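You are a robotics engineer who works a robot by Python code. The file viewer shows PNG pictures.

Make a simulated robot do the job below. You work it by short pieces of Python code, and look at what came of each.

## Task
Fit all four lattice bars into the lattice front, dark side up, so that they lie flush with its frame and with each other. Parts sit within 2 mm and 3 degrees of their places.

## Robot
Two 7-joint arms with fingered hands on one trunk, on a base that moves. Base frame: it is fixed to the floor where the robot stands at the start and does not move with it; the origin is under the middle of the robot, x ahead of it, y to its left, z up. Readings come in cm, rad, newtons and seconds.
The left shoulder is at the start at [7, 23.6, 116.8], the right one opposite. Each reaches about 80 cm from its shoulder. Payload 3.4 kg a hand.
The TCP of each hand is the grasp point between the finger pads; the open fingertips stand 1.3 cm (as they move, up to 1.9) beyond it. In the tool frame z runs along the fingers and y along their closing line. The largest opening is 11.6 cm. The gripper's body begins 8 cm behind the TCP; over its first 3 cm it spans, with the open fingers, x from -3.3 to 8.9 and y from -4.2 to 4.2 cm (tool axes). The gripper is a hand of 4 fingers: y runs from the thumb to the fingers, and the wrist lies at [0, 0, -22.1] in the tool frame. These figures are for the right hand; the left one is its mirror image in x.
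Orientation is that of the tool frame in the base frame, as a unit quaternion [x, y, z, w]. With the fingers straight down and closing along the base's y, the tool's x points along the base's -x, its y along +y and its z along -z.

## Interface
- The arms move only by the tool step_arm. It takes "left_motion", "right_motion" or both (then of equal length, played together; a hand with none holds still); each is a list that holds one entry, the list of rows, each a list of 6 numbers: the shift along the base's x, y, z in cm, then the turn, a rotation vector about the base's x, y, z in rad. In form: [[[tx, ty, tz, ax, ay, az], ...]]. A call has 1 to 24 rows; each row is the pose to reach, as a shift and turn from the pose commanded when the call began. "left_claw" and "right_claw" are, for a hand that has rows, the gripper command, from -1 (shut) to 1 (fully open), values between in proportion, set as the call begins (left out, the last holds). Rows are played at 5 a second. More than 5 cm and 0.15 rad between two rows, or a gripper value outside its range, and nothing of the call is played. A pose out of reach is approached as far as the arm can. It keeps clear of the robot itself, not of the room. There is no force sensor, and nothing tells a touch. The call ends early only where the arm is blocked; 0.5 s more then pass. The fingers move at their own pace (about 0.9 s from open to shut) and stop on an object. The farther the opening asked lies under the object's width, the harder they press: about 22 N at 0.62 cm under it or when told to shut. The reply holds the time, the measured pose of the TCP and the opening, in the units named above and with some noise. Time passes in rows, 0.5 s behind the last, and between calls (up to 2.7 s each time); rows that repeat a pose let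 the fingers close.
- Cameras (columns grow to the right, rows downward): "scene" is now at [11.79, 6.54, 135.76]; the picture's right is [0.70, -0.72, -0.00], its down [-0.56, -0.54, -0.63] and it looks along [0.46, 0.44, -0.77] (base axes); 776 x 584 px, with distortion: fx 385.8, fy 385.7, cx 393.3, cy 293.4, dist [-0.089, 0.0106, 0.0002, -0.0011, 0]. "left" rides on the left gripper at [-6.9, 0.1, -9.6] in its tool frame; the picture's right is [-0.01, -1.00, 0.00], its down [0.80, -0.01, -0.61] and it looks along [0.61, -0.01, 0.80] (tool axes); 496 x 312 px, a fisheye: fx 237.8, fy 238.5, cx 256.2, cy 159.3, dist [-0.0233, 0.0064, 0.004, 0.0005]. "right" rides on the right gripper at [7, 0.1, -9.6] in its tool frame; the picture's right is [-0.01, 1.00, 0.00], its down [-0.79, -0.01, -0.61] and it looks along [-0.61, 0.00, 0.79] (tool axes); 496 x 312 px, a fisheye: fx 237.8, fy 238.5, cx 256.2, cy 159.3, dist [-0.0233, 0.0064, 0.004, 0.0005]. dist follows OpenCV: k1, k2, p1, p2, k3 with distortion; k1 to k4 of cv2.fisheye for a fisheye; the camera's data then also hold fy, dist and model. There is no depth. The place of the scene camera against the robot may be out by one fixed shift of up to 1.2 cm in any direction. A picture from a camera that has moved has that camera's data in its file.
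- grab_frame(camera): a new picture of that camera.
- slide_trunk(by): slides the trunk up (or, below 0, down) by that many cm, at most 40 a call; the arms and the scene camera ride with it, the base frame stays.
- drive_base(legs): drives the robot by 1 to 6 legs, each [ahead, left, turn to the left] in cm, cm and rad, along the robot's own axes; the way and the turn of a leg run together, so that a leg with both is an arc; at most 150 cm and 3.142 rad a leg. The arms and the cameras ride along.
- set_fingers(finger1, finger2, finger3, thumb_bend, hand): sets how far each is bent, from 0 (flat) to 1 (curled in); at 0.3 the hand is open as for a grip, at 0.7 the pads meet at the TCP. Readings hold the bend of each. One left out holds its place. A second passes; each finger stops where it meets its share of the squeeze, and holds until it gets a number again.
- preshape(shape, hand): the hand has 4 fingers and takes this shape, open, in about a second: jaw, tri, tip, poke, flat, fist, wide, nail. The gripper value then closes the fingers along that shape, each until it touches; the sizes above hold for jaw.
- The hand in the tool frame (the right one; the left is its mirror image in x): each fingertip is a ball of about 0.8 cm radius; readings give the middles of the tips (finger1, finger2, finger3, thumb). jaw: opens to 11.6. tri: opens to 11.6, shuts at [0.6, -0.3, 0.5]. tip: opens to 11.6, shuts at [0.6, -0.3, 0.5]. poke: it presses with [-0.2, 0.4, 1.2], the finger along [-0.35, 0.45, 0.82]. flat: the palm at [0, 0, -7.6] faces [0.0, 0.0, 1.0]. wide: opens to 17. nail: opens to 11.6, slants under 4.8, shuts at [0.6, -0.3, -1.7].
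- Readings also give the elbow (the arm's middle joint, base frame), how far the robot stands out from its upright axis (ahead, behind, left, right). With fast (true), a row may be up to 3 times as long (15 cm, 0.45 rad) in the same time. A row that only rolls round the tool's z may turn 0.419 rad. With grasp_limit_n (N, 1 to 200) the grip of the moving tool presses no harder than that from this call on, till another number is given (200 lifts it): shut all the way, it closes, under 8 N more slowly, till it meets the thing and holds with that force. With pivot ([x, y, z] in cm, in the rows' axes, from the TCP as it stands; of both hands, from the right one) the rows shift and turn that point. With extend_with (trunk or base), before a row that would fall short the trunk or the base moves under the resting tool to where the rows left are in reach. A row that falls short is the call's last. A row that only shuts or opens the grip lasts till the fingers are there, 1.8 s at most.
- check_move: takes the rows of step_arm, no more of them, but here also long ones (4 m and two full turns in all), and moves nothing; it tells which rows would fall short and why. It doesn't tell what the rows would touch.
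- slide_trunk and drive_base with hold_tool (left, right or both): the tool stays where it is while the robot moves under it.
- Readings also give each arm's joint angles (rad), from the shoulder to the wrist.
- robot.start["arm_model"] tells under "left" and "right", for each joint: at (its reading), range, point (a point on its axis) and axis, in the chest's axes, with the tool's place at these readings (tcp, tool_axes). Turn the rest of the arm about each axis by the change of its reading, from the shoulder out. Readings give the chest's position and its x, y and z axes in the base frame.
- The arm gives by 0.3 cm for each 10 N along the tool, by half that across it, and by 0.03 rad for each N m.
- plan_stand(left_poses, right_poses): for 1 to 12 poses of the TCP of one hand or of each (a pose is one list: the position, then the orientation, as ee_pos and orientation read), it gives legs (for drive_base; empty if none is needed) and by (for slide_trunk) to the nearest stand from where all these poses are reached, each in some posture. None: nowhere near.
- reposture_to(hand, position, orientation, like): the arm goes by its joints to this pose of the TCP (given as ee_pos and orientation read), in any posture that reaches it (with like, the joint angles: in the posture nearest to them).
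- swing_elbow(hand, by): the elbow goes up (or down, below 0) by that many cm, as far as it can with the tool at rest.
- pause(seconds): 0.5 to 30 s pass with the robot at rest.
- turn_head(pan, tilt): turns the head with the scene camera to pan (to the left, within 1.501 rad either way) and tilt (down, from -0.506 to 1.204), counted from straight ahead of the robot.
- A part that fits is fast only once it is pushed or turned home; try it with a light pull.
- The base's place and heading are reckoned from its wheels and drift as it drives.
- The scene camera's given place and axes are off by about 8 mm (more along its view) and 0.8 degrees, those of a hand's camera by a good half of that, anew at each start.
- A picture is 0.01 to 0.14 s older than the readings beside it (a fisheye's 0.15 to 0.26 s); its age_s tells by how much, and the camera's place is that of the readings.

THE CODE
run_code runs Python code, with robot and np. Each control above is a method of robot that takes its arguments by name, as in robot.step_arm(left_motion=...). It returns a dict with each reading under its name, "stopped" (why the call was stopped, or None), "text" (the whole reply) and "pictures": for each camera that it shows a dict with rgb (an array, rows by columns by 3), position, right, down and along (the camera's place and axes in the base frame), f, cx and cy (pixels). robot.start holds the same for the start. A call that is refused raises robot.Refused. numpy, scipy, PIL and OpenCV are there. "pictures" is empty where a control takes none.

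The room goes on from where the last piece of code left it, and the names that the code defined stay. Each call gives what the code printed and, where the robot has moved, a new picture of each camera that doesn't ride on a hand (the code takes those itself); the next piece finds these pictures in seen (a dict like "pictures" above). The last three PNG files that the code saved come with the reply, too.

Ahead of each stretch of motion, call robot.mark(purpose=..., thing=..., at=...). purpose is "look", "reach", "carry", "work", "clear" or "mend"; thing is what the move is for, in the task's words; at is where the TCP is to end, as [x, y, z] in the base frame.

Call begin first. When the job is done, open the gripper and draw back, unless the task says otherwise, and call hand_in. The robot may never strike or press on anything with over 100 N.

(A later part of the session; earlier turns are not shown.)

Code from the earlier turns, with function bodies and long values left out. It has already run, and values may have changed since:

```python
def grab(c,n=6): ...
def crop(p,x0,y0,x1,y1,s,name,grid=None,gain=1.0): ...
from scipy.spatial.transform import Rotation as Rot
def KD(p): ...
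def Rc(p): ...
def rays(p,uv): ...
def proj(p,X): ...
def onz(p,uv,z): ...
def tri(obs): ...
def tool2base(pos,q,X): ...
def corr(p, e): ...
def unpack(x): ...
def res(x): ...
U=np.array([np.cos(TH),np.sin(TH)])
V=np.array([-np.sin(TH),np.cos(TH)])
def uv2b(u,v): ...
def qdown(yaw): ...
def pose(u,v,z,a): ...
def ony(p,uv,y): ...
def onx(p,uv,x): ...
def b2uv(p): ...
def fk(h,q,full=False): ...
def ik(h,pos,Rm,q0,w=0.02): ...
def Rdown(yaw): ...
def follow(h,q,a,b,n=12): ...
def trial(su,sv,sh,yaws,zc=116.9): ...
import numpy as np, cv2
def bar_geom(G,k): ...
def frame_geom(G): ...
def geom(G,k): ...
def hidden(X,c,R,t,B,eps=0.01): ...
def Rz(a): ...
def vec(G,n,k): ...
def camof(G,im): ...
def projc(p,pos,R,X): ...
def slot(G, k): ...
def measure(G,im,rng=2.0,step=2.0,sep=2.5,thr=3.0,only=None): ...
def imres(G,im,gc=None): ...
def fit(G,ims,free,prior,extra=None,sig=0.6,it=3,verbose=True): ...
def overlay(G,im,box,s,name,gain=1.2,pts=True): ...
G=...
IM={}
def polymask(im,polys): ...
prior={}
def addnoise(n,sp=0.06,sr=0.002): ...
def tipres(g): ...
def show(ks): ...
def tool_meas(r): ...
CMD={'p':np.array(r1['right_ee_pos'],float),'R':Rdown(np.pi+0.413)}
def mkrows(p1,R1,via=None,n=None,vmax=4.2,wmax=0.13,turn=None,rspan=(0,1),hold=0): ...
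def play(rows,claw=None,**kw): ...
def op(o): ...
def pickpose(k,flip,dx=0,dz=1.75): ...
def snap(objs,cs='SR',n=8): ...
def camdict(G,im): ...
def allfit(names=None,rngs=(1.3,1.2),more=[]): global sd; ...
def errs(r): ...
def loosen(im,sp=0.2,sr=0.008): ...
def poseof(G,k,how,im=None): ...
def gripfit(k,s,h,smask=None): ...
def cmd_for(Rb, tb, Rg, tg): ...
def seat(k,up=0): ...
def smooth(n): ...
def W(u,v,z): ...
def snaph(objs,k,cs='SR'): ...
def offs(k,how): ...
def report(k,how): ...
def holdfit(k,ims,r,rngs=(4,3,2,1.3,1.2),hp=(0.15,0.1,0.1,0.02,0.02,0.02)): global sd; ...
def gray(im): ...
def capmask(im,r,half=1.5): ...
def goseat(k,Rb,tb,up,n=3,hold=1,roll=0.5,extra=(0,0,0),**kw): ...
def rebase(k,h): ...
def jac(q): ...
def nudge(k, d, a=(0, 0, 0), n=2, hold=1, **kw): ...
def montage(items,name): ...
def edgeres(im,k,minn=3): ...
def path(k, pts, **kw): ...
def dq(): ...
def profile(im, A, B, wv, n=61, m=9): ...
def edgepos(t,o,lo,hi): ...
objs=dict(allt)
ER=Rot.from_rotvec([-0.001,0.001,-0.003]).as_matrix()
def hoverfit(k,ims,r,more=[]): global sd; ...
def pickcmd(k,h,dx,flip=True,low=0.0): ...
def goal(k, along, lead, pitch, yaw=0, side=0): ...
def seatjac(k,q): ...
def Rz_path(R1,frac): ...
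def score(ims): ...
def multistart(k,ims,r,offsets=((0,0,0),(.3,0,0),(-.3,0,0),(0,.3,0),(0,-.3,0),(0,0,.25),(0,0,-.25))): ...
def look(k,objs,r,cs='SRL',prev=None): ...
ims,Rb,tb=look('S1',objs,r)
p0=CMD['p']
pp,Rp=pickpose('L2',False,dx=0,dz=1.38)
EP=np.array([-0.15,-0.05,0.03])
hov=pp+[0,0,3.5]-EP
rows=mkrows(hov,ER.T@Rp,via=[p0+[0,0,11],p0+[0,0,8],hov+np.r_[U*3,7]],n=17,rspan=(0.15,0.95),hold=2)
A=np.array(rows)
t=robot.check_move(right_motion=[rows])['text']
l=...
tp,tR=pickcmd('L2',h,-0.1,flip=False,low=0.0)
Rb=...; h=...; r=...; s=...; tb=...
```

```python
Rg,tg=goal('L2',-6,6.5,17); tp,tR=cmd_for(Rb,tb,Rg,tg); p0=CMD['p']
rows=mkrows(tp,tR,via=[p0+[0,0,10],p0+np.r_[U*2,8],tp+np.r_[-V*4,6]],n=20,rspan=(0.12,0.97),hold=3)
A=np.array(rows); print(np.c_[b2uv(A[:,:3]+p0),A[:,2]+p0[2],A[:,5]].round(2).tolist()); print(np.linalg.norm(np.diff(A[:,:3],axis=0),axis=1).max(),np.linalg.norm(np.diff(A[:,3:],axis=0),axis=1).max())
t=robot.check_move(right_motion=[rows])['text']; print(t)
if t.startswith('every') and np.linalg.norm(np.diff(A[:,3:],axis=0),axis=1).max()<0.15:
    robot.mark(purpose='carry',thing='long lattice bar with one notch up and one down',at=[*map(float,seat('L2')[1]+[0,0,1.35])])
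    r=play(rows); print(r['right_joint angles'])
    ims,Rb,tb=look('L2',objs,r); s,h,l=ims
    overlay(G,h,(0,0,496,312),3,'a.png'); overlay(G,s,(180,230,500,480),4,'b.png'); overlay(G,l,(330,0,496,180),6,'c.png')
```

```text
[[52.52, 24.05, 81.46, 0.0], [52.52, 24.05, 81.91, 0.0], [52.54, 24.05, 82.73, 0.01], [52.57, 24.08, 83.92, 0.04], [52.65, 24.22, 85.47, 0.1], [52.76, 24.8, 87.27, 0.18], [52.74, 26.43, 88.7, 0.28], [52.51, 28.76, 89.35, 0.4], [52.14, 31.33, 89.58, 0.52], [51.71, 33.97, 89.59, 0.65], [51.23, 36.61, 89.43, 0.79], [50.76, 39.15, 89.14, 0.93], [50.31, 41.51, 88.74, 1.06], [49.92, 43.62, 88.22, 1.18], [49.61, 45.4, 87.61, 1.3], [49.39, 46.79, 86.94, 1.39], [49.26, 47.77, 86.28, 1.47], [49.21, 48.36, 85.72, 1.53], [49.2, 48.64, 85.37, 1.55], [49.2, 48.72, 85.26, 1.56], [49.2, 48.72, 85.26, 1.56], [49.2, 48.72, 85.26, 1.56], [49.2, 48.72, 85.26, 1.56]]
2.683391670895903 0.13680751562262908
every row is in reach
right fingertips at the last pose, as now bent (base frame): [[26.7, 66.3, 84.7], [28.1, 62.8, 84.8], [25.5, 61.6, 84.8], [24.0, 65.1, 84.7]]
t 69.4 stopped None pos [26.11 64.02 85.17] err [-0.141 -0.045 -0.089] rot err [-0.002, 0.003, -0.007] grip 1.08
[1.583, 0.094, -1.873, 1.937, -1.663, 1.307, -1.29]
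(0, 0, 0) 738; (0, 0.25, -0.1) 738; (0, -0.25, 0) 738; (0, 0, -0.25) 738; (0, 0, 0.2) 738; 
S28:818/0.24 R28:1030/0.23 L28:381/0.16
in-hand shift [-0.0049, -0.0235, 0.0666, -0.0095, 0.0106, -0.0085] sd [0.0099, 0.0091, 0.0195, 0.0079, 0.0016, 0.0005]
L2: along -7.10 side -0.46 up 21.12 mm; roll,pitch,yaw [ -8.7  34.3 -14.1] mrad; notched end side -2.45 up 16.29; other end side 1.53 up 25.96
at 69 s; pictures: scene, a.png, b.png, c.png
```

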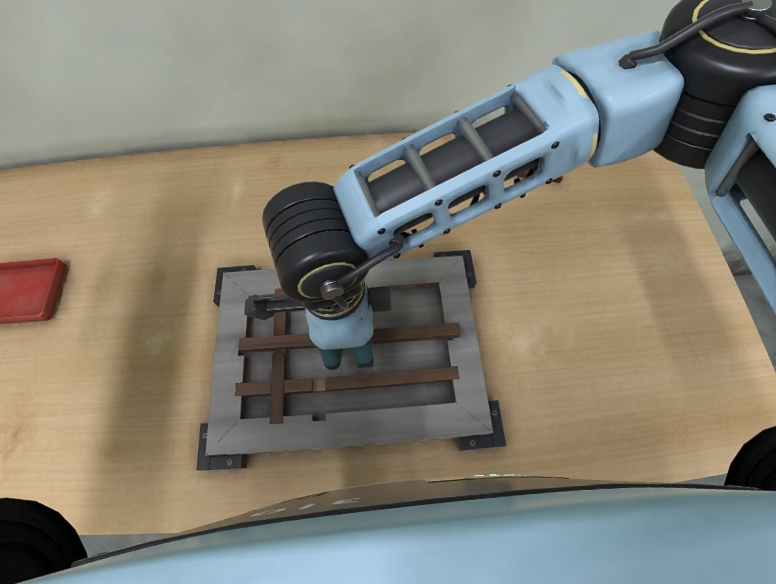

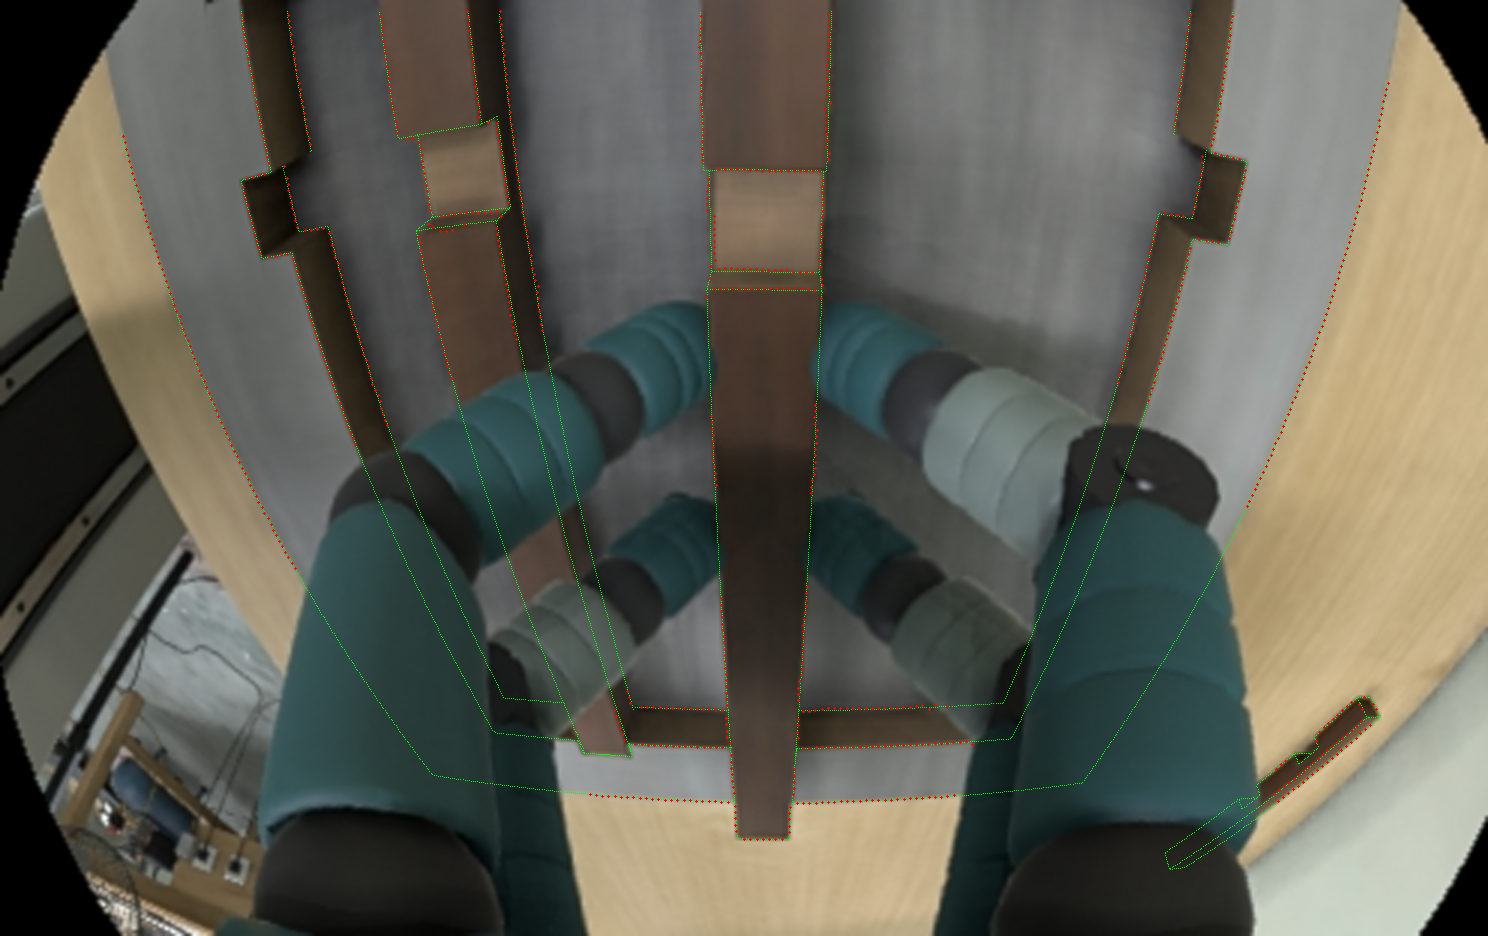

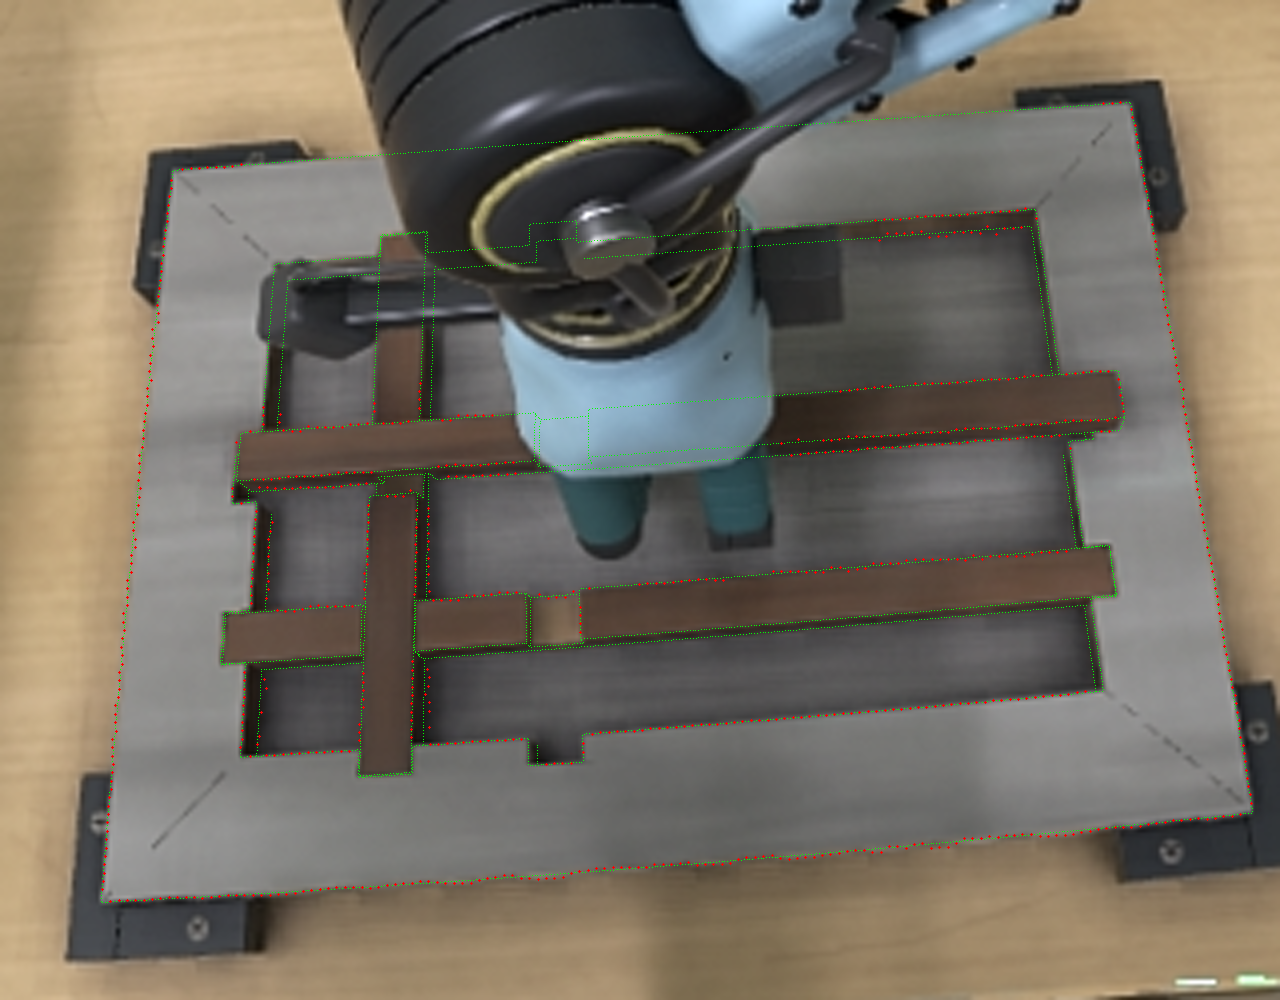

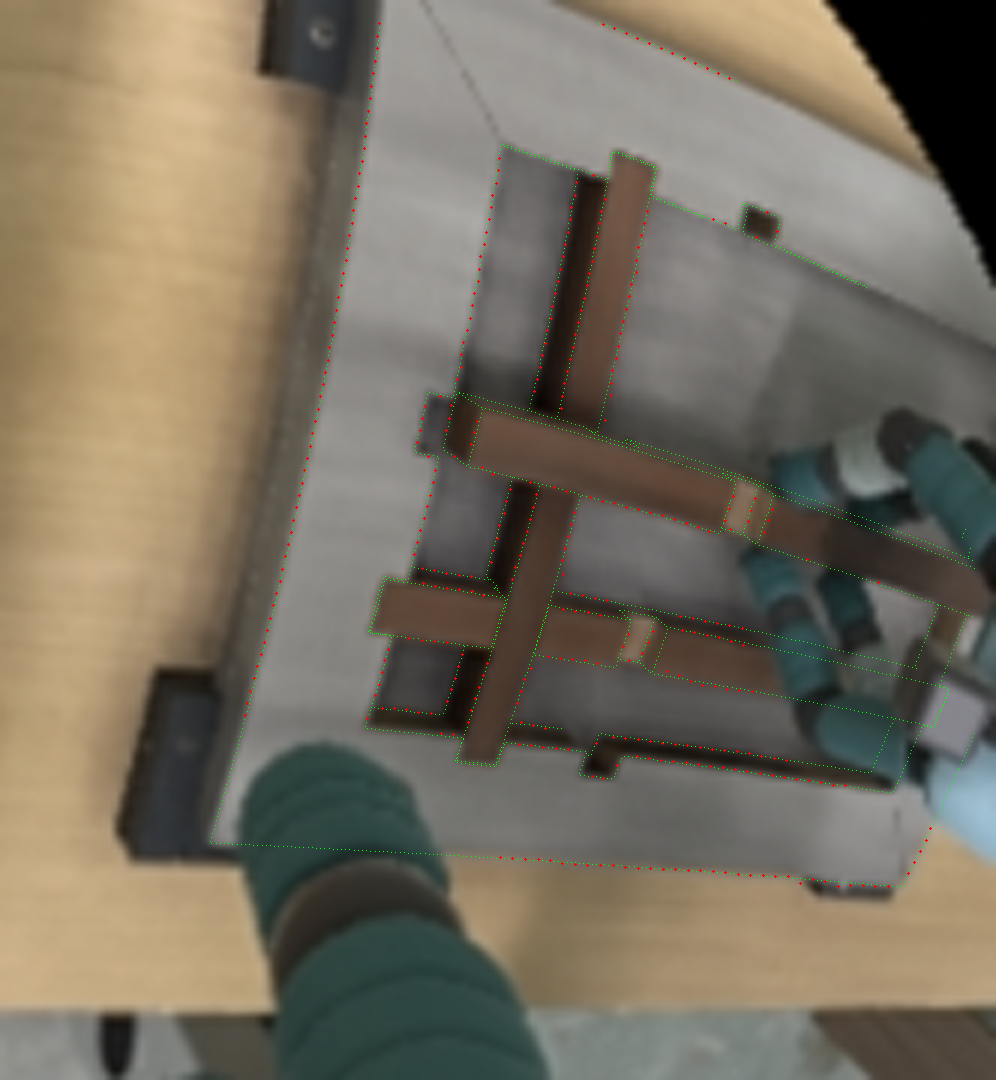

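```python
r=nudge('L2',[4.3,0.45,-2.7],[0,-15,14],n=3,hold=3); dq()
ims,Rb,tb=look('L2',objs,r); s,h,l=ims
```

```text
t 70.7 stopped None pos [25.87 64.33 84.91] err [-0.17  -0.112 -0.079] rot err [-0.0054, 0.0023, -0.0038] grip 1.08
dq [-0.007 -0.007 -0.001 -0.005 -0.011 -0.012 -0.012]
(0, 0, 0) 734; (0, 0.25, -0.1) 734; (0, -0.25, 0) 734; (0, 0, -0.25) 734; (0, 0, 0.2) 734; 
S29:800/0.24 R29:1044/0.23 L29:368/0.16
in-hand shift [0.0109, -0.0198, 0.0798, -0.0054, 0.0097, -0.0087] sd [0.0104, 0.0091, 0.0194, 0.008, 0.0016, 0.0006]
L2: along -2.18 side 0.32 up 19.27 mm; roll,pitch,yaw [-4.3 19.9  1.4] mrad; notched end side 0.52 up 16.47; other end side 0.12 up 22.07
at 71 s; pictures: scene
```

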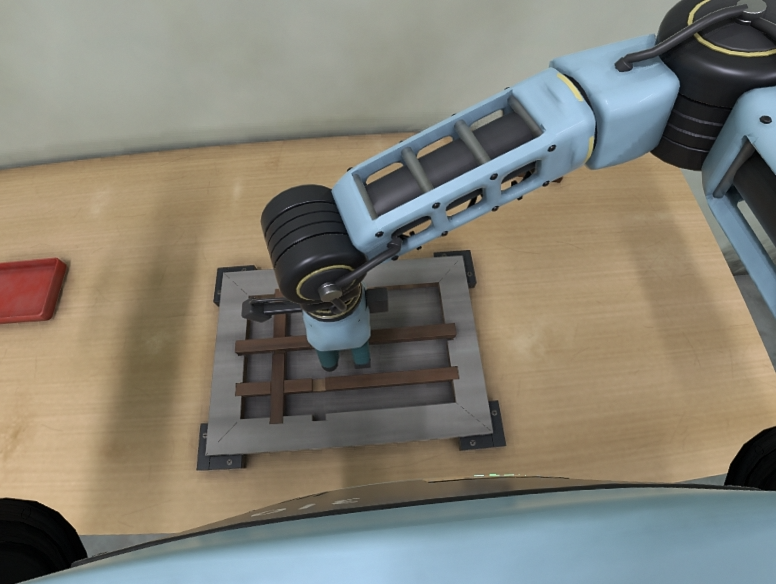

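```python
robot.mark(purpose='work',thing='long lattice bar with one notch up and one down',at=[*map(float,seat('L2')[1]+[0,0,1.35])])
r=path('L2',[[0.2,-0.3,-0.9,0,0,0],[0.4,-0.4,-2.2,0,0,0],[0.5,-0.4,-3.5,0,0,0]]+[[0.6,-0.4,-4.4,0,0,0]]*4); dq()
ims,Rb,tb=look('L2',objs,r); s,h,l=ims
```

```text
t 72.2 stopped None pos [25.84 64.46 84.56] err [-0.213 -0.053  0.011] rot err [-0.0044, 0.004, -0.0038] grip 1.08
dq [-0.007 -0.005 -0.007 -0.01  -0.007 -0.007 -0.002]
(0, 0, 0) 728; (0, 0.25, -0.1) 728; (0, -0.25, 0) 728; (0, 0, -0.25) 728; (0, 0, 0.2) 728; 
S30:809/0.26 R30:1059/0.24 L30:369/0.17
in-hand shift [-0.0109, -0.0281, 0.0385, -0.0155, 0.0116, -0.0083] sd [0.0098, 0.0094, 0.0193, 0.008, 0.0017, 0.0006]
L2: along -1.40 side -0.46 up 15.31 mm; roll,pitch,yaw [-14.9  21.4   1.3] mrad; notched end side -0.28 up 12.30; other end side -0.64 up 18.32
at 72 s; pictures: scene
```

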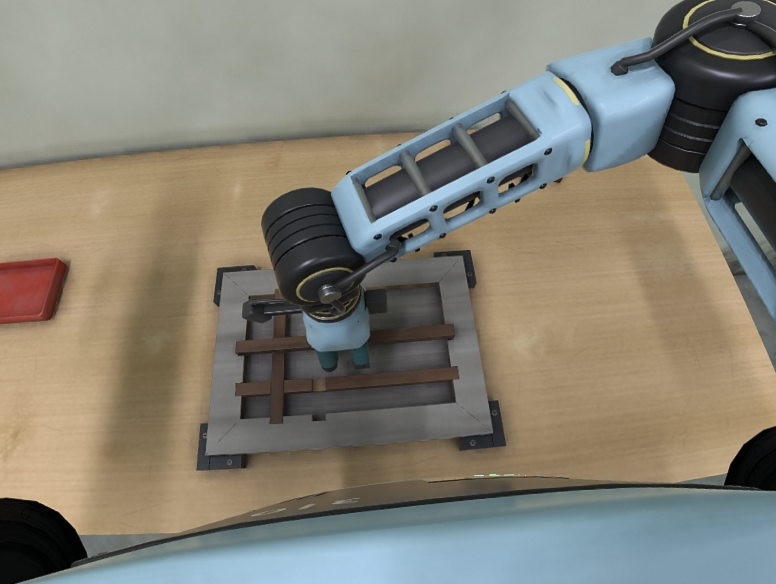

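```python
r=path('L2',[[0.6,0.15,-0.8,0,0,0],[1.3,0.3,-1.8,0,0,0],[1.9,0.35,-2.8,0,0,0],[2.0,0.4,-3.9,0,0,0]]+[[2.0,0.45,-5.0,0,0,0]]*4); dq()
ims,Rb,tb=look('L2',objs,r); s,h,l=ims
```

```text
t 73.9 stopped None pos [25.75 64.62 84.14] err [-0.183 -0.059  0.091] rot err [-0.0054, 0.0023, -0.0065] grip 1.08
dq [-0.009 -0.01  -0.007 -0.009 -0.007 -0.003  0.004]
(0, 0, 0) 748; (0, 0.25, -0.1) 749; (0, -0.25, 0) 748; (0, 0, -0.25) 748; (0, 0, 0.2) 739; 
S31:800/0.25 R31:1063/0.23 L31:369/0.14
in-hand shift [-0.019, -0.0297, 0.0995, -0.0032, 0.0136, -0.0131] sd [0.0095, 0.0093, 0.02, 0.0079, 0.0017, 0.0005]
L2: along -0.62 side 0.93 up 11.13 mm; roll,pitch,yaw [-2.3 24.2 -4.5] mrad; notched end side 0.29 up 7.72; other end side 1.56 up 14.54
at 74 s; pictures: scene
```

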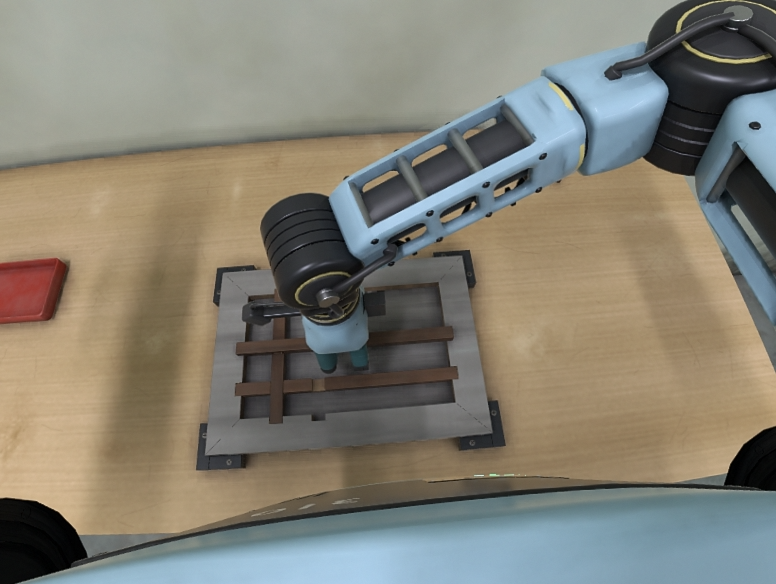

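```python
r=path('L2',[[0.5,-0.15,-0.2,0,0,0],[0.8,-0.35,-0.4,0,0,0.5],[0.9,-0.55,-0.5,0,0,1],[0.9,-0.7,-0.6,0,0,1.5]]+[[0.9,-0.85,-0.7,0,0,2]]*4); dq()
ims,Rb,tb=look('L2',objs,r); s,h,l=ims
```

```text
t 75.6 stopped None pos [25.75 64.64 84.11] err [-0.226 -0.156  0.131] rot err [0.0011, 0.0053, -0.0013] grip 1.07
dq [-0.001  0.001  0.    -0.002 -0.001 -0.004 -0.007]
(0, 0, 0) 738; (0, 0.25, -0.1) 737; (0, -0.25, 0) 738; (0, 0, -0.25) 738; (0, 0, 0.2) 738; 
S32:795/0.25 R32:1054/0.21 L32:370/0.13
in-hand shift [-0.0246, -0.0317, 0.1138, 0.0051, 0.0118, -0.0182] sd [0.0094, 0.0091, 0.0229, 0.0078, 0.003, 0.0006]
L2: along -0.40 side 0.87 up 10.98 mm; roll,pitch,yaw [ 6.4 18.1 -3.2] mrad; notched end side 0.41 up 8.43; other end side 1.32 up 13.53
at 76 s; pictures: scene
```

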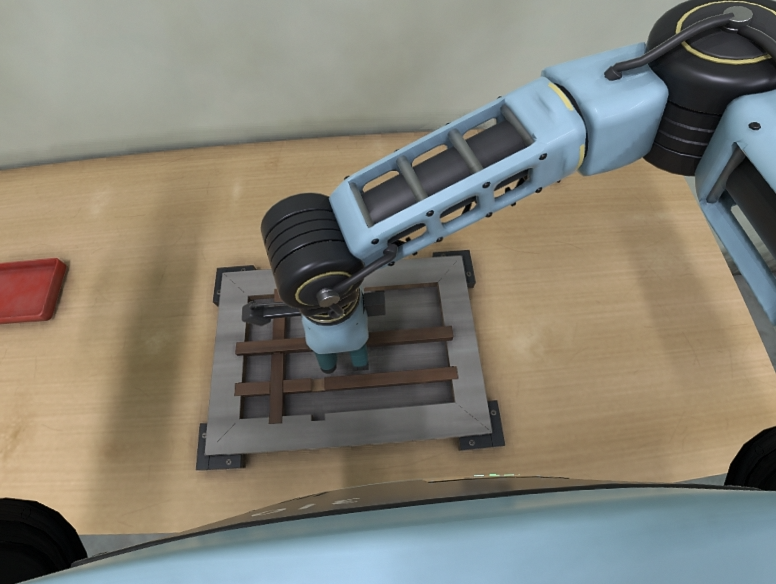

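```python
montage([(IM[n]['p'],(432,316,467,351),11,1.2) for n in ('S26','S30','S31','S32')],'a.png')
montage([(IM[n]['p'],(228,335,298,365),7,1.2) for n in ('S30','S31','S32')],'b.png')
montage([(IM[n]['p'],(225,225,285,295),8,1.2) for n in ('R30','R31','R32')],'c.png')
edgeres(s,'L2',2); edgeres(h,'L2',3); print(r['right_fingertips'])
```

```text
S32 L2 [14.08, -0.79, 1.32]->[4.51, -0.79, 1.32] n=23 px +0.05 y -0.07mm(0.7) z +0.19mm(0.3) str 9
  S32 L2 [14.08, 0.79, 1.32]->[4.51, 0.79, 1.32] n=21 px +0.02 y -0.03mm(0.7) z +0.08mm(0.2) str 22
  S32 L2 [14.08, -0.79, 1.32]->[14.08, 0.79, 1.32] n=4 px -0.17 x +0.23mm(0.7) z +0.56mm(0.3) str 27
  S32 L2 [2.8, -0.79, 1.32]->[-14.08, -0.79, 1.32] n=26 px +0.19 y -0.26mm(0.7) z +0.73mm(0.3) str 4
  S32 L2 [2.8, 0.79, 1.32]->[-14.08, 0.79, 1.32] n=35 px +0.05 y -0.06mm(0.7) z +0.19mm(0.2) str 11
  S32 L2 [-14.08, -0.79, 1.32]->[-14.08, 0.79, 1.32] n=4 px -0.12 x +0.16mm(0.8) z -0.90mm(0.1) str 15
  S32 L2 [-14.08, 0.79, 0.0]->[8.01, 0.79, 0.0] n=45 px +0.08 y +0.11mm(0.7) z -0.35mm(0.2) str 18
  S32 L2 [9.71, 0.79, 0.0]->[14.08, 0.79, 0.0] n=10 px -0.04 y -0.05mm(0.7) z +0.16mm(0.2) str 17
  R32 L2 [14.08, -0.79, 1.32]->[4.51, -0.79, 1.32] n=26 px -0.32 y +0.12mm(2.7) z -1.35mm(0.2) str 11
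  R32 L2 [14.08, 0.79, 1.32]->[4.51, 0.79, 1.32] n=25 px +0.10 y -0.04mm(2.7) z -0.44mm(0.2) str 11
  R32 L2 [4.51, -0.79, 1.32]->[4.51, 0.79, 1.32] n=17 px -0.03 x +0.01mm(2.5) z -0.06mm(0.5) str 11
  R32 L2 [4.51, -0.79, 0.6]->[2.8, -0.79, 0.6] n=15 px -0.01 y +0.01mm(2.3) z -0.08mm(0.2) str 27
  R32 L2 [4.51, 0.79, 0.6]->[2.8, 0.79, 0.6] n=15 px +1.32 y -0.58mm(2.3) z -7.17mm(0.2) str 14
  R32 L2 [2.8, -0.79, 0.6]->[2.8, 0.79, 0.6] n=16 px -0.34 x +0.16mm(2.1) z -0.43mm(0.8) str 13
  R32 L2 [2.8, -0.79, 1.32]->[-14.08, -0.79, 1.32] n=46 px -0.01 y +0.00mm(1.7) z -0.05mm(0.1) str 8
  R32 L2 [2.8, 0.79, 1.32]->[-14.08, 0.79, 1.32] n=47 px -0.02 y +0.02mm(1.6) z +0.23mm(0.1) str 19
  R32 L2 [2.8, -0.79, 1.32]->[2.8, 0.79, 1.32] n=17 px +0.09 x -0.04mm(2.2) z +0.09mm(0.9) str 9
[[1.92, 1.41, 0.56], [-1.95, 1.33, 0.36], [-1.91, -1.29, 0.39], [1.89, -1.32, 0.45]]
at 76 s; pictures: a.png, b.png, c.png
```

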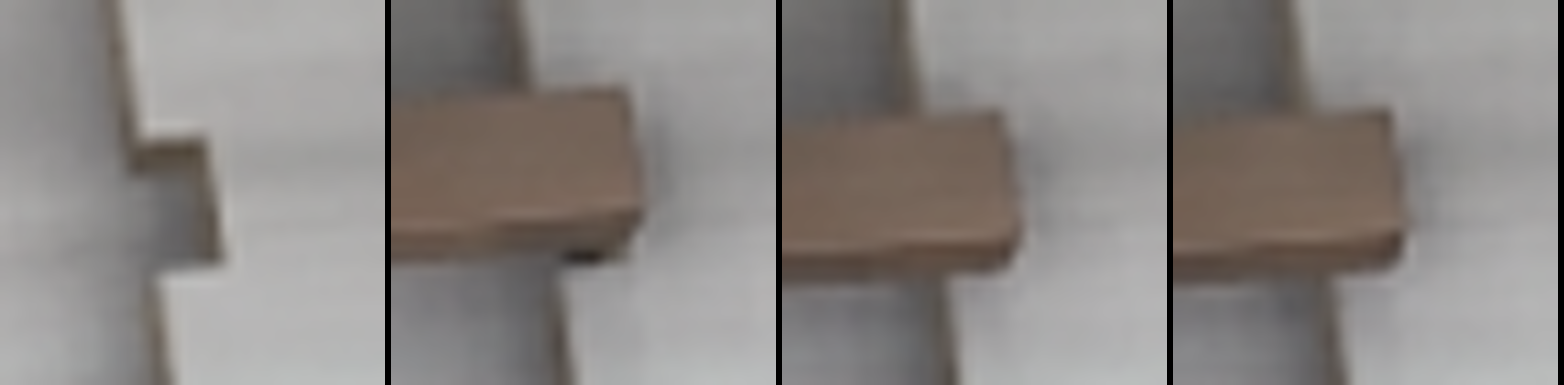

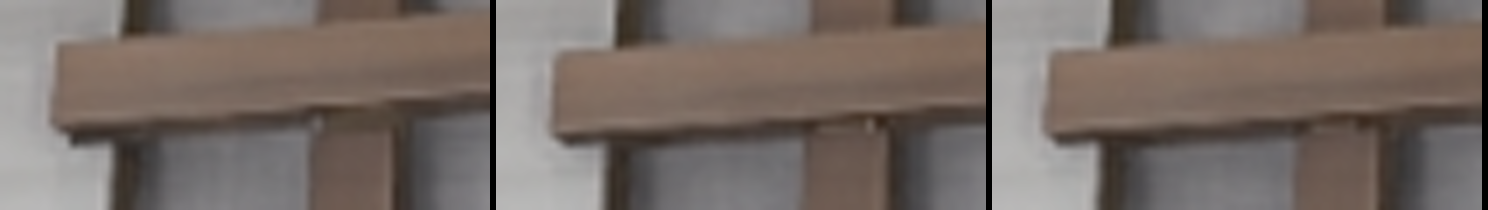

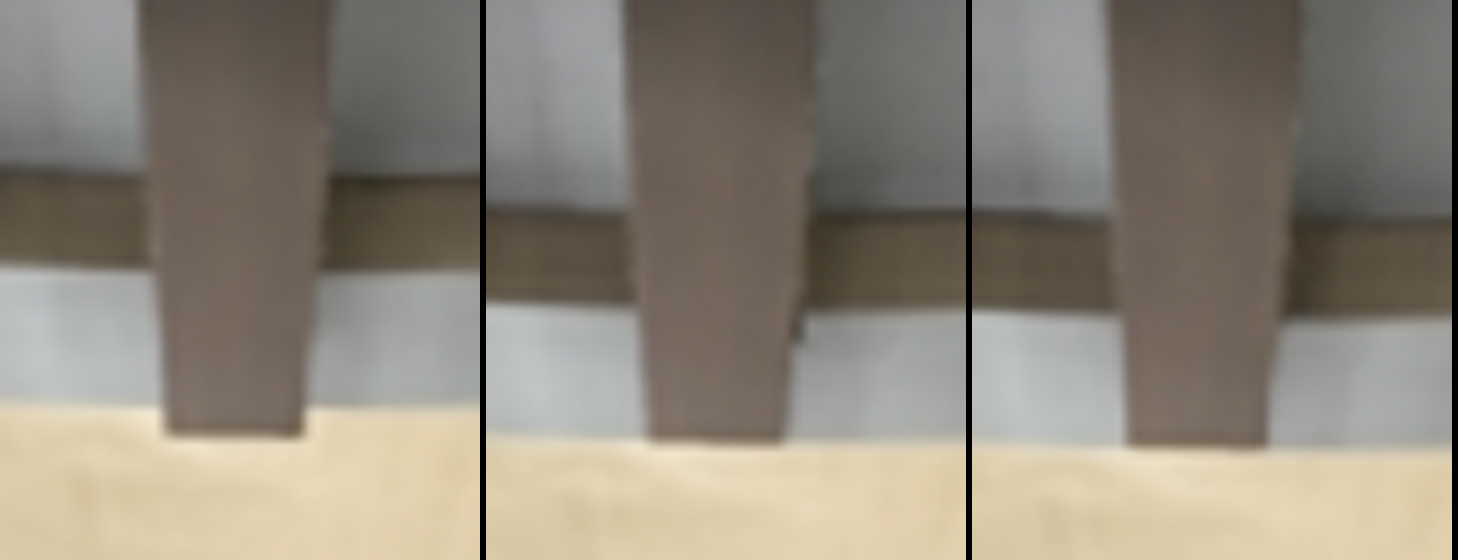

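```python
r=path('L2',[[0,-0.3,0.3,0,0,0],[0,-0.6,0.4,0,0,0],[0,-0.9,0.4,0,0,0]]+[[0,-1.1,0.3,0,0,0]]*4); dq()
ims,Rb,tb=look('L2',objs,r); s,h,l=ims
```

```text
t 77.1 stopped None pos [25.92 64.57 83.83] err [-0.157 -0.269 -0.179] rot err [0.0011, 0.0053, -0.0013] grip 1.03
dq [-0.002  0.002 -0.002 -0.002 -0.002 -0.003 -0.005]
(0, 0, 0) 749; (0, 0.25, -0.1) 749; (0, -0.25, 0) 749; (0, 0, -0.25) 749; (0, 0, 0.2) 749; 
S33:801/0.23 R33:1076/0.23 L33:373/0.16
in-hand shift [-0.0303, -0.024, 0.0864, -0.003, 0.0085, -0.0138] sd [0.0099, 0.0092, 0.0198, 0.0079, 0.0016, 0.0006]
L2: along -0.55 side -0.11 up 9.40 mm; roll,pitch,yaw [-0.7 13.5  2. ] mrad; notched end side 0.18 up 7.51; other end side -0.39 up 11.30
at 77 s; pictures: scene
```

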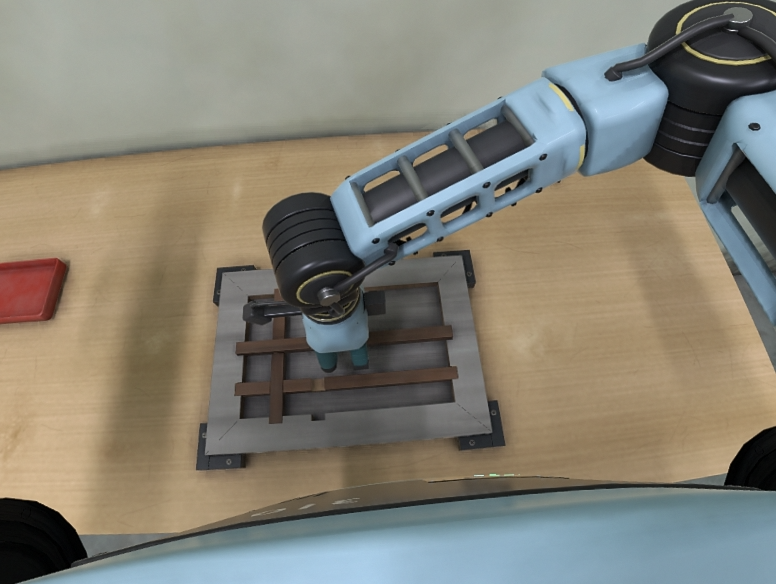

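```python
r=path('L2',[[-0.6,0.2,-1.0,0,0,-2],[-1.1,0.3,-2.8,0,-1,-4],[-1.2,0.3,-4.8,0,-2,-5],[-1.2,0.3,-6.8,0,-3,-5],[-1.2,0.3,-8.6,0,-4,-5]]+[[-1.2,0.3,-9.8,0,-4,-5]]*4); dq(); print(r['right_fingertips'])
ims,Rb,tb=look('L2',objs,r); s,h,l=ims
overlay(G,h,(0,0,496,312),3,'a.png',pts=False); crop(s['p'],200,260,500,440,5,'b.png',gain=1.3); crop(l['p'],380,0,496,150,7,'c.png',gain=1.3)
```

```text
t 79.0 stopped None pos [25.82 64.63 83.2 ] err [-0.277 -0.087  0.171] rot err [0.0019, 0.0032, -0.0018] grip 1.02
dq [-0.012  0.002 -0.019 -0.005 -0.025 -0.018  0.008]
[[1.92, 1.41, 0.56], [-1.95, 1.33, 0.36], [-1.91, -1.29, 0.39], [1.89, -1.32, 0.45]]
(0, 0, 0) 766; (0, 0.25, -0.1) 766; (0, -0.25, 0) 766; (0, 0, -0.25) 766; (0, 0, 0.2) 766; 
S34:781/0.23 R34:1103/0.21 L34:356/0.12
in-hand shift [-0.0012, -0.0159, 0.0742, -0.0098, -0.0063, -0.009] sd [0.0112, 0.0096, 0.0247, 0.0081, 0.0035, 0.0006]
L2: along -0.45 side -0.38 up 1.00 mm; roll,pitch,yaw [-12.1  -6.1   0.9] mrad; notched end side -0.25 up 1.85; other end side -0.51 up 0.14
at 79 s; pictures: scene, a.png, b.png, c.png
```

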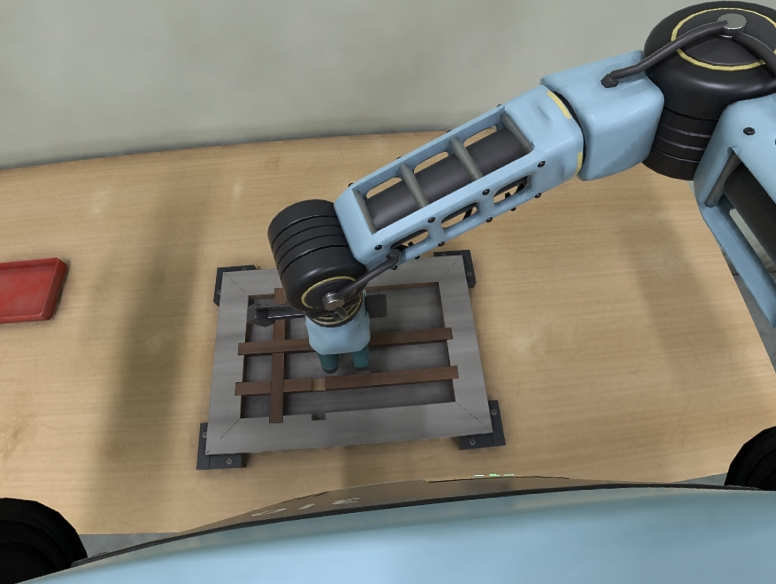

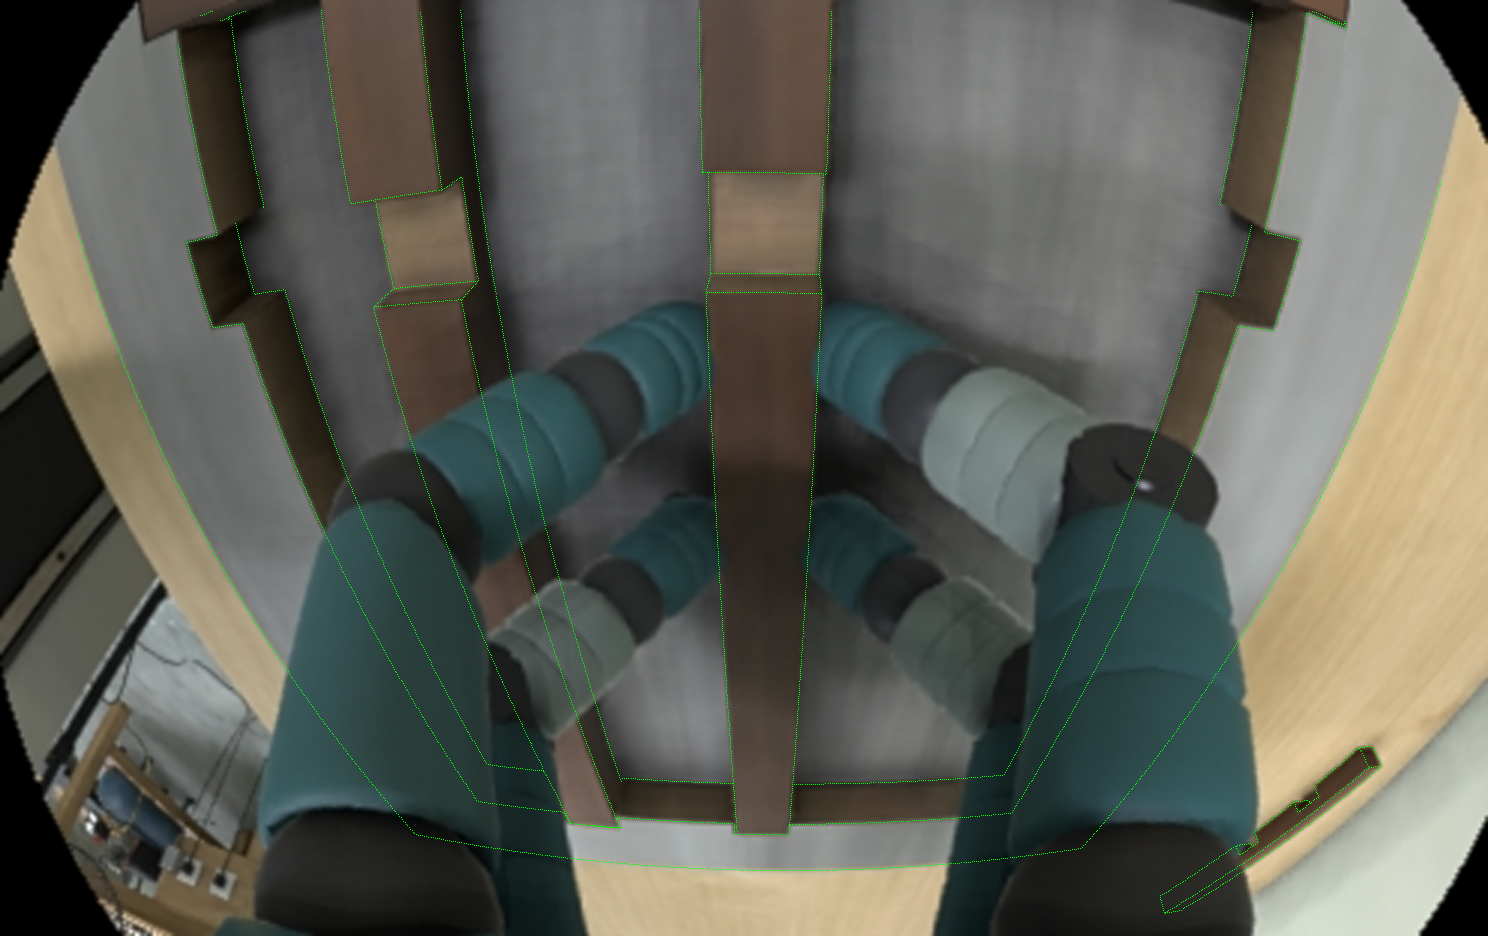

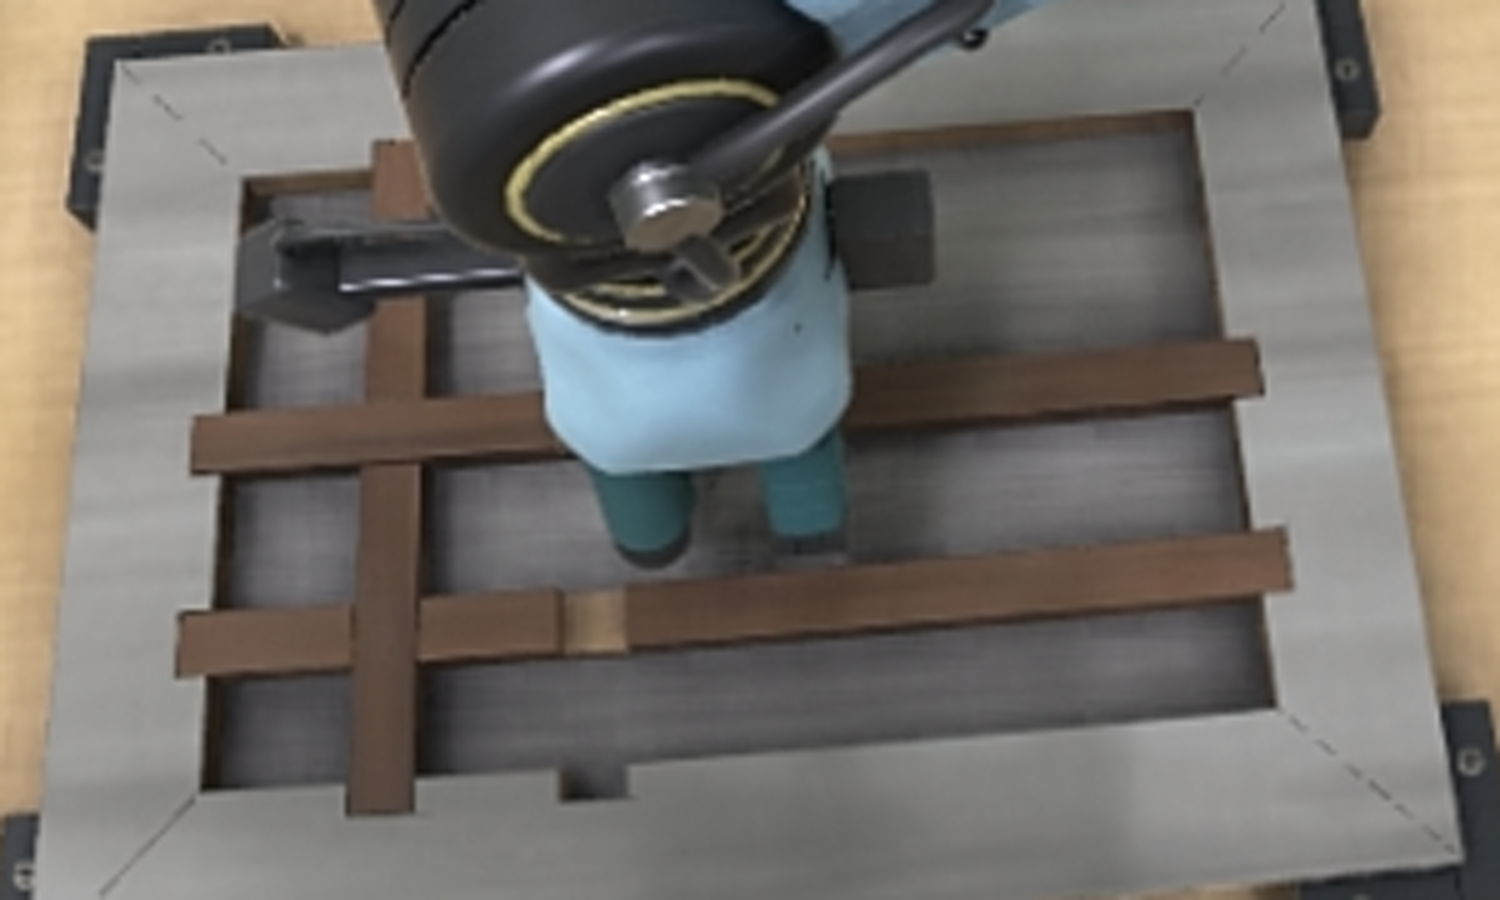

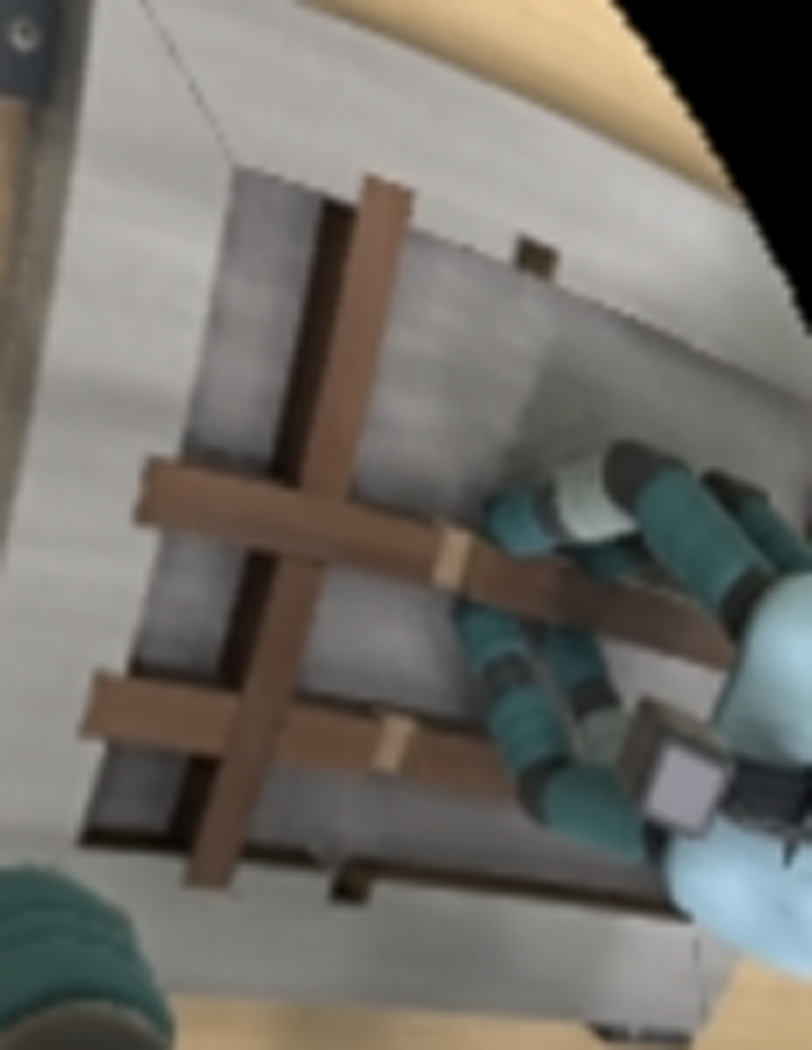

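```python
G.update({f'L2in_{j}':v for j,v in enumerate([-0.045,-0.02,0.09,0,0,0])}); objs['L2']='L2in'
for j,v in enumerate((0.1,0.1,0.2,0.02,0.02,0.01)): prior[f'L2in_{j}']=(0,v)
p0=CMD['p']; yaw0=np.arctan2(CMD['R'][1,0],CMD['R'][0,0]); print(yaw0,r['right_joint angles'])
pp,Rp=pickpose('S2',False,dx=-0.6,dz=1.38); Rg,tg=seat('S2'); pl=tg+Rg@[-0.6,0,1.35]
d1=G['S2a']-yaw0; d2=G['Fa']+np.pi-yaw0; print(d1,d2)
test=[[0,0,7,0,0,0],[*(pp-p0+[0,0,6]),0,0,d1],[*(pp-p0),0,0,d1],[*(pp-p0+[0,0,7]),0,0,d1],[*((pp+pl)/2-p0+[0,0,7]),0,0,(d1+d2)/2],[*(pl-p0+[0,0,4]),0,0,d2],[*(pl-p0),0,0,d2],[*(pl-p0),0,0,d2+0.05],[*(pl-p0),0,0,d2+0.1],[*(pl-p0),0,0,d2+0.15],[*(pl-p0),0,0,d2+0.2],[*(pl-p0),0,0,d2+0.3]]
print(robot.check_move(right_motion=[[[float(x) for x in t] for t in test]])['text'])
```

```text
2.0018040765044782 [1.545, 0.077, -1.909, 1.904, -1.716, 1.26, -1.304]
-0.2714595675257585 1.544795801804336
right hand would fall short: row 12 (row 12: joint 7 at its end (1 is at the shoulder); short by 0.1 cm and 0.14 rad; another posture of the arm reaches the last pose; with extend_with the robot looks for a place from which the rows are in reach)
right fingertips at the last pose, as now bent (base frame): [[21.9, 67.8, 82.5], [24.8, 70.1, 82.6], [26.5, 68.2, 82.6], [23.5, 65.8, 82.5]]
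at 79 s; pictures: scene
```

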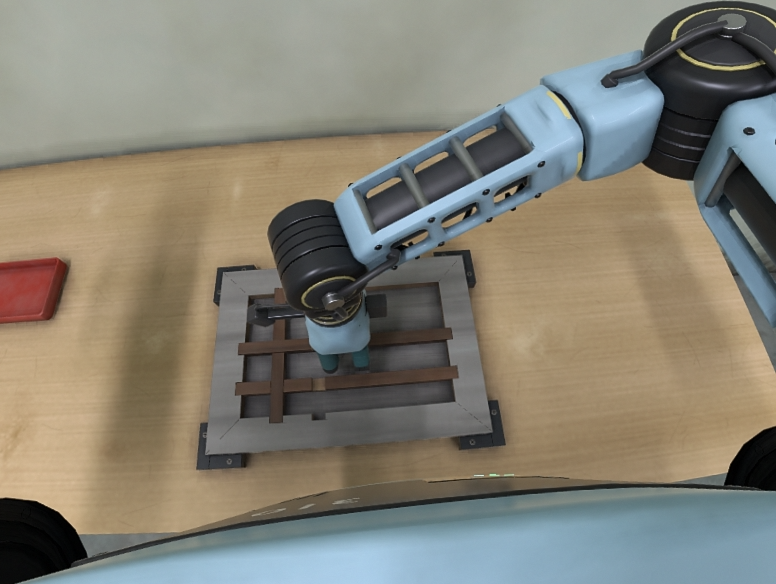

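```python
robot.mark(purpose='clear',thing='long lattice bar with one notch up and one down',at=[float(p0[0]),float(p0[1]),89.0])
EP=np.array([-0.15,-0.12,0.05]); hov=pp+[0,0,3.5]-EP
rows=mkrows(hov,Rz(0.017)@ER.T@Rp,via=[p0+[0,0,11],p0+[0,0,8],hov+[0,0,7]],n=19,rspan=(0.2,0.95),hold=2)
A=np.array(rows); print(np.c_[b2uv(A[:,:3]+p0),A[:,2]+p0[2]].round(1).tolist()); print(np.linalg.norm(np.diff(A[:,:3],axis=0),axis=1).max(),np.linalg.norm(np.diff(A[:,3:],axis=0),axis=1).max())
t=robot.check_move(right_motion=[rows])['text']; print(t)
if t.startswith('every') and np.linalg.norm(np.diff(A[:,:3],axis=0),axis=1).max()<4.95:
    r=play([[0,0,0,0,0,0]],claw=op(2.4))
    robot.mark(purpose='reach',thing='short lattice bar with both notches down',at=[*map(float,pp)])
    r=play(rows); print(r['right_joint angles'])
    s,h,l=snap(objs,'SRL')
    overlay(G,h,(0,0,496,312),3,'a.png'); overlay(G,s,(180,60,660,480),3,'b.png')
```

```text
[[49.3, 49.4, 83.3], [49.3, 49.4, 84.0], [49.3, 49.4, 85.4], [49.5, 49.2, 87.4], [50.5, 48.1, 89.5], [52.7, 46.1, 90.7], [55.2, 43.5, 91.0], [58.1, 40.7, 91.1], [61.1, 37.7, 91.0], [64.1, 34.6, 90.7], [67.1, 31.7, 90.3], [70.0, 28.9, 89.7], [72.5, 26.3, 89.1], [74.7, 24.1, 88.4], [76.5, 22.3, 87.6], [77.8, 21.1, 86.7], [78.5, 20.4, 85.8], [78.7, 20.2, 85.0], [78.7, 20.2, 84.8], [78.7, 20.2, 84.8], [78.7, 20.2, 84.8]]
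4.311534073593575 0.02633503172398198
every row is in reach
right fingertips at the last pose, as now bent (base frame): [[65.4, 51.3, 84.3], [66.0, 47.6, 84.4], [63.5, 47.1, 84.4], [62.9, 50.9, 84.3]]
t 80.5 stopped None pos [26.08 64.69 83.  ] err [-0.017 -0.027 -0.029] rot err [-0.0008, 0.0026, -0.0018] grip 2.38
t 84.8 stopped None pos [64.4  49.42 84.72] err [-0.18   0.107 -0.102] rot err [0.0003, 0.0025, -0.001] grip 2.35
[1.506, 0.574, -1.803, 1.103, -1.496, 1.304, -2.384]
at 85 s; pictures: scene, a.png, b.png
```

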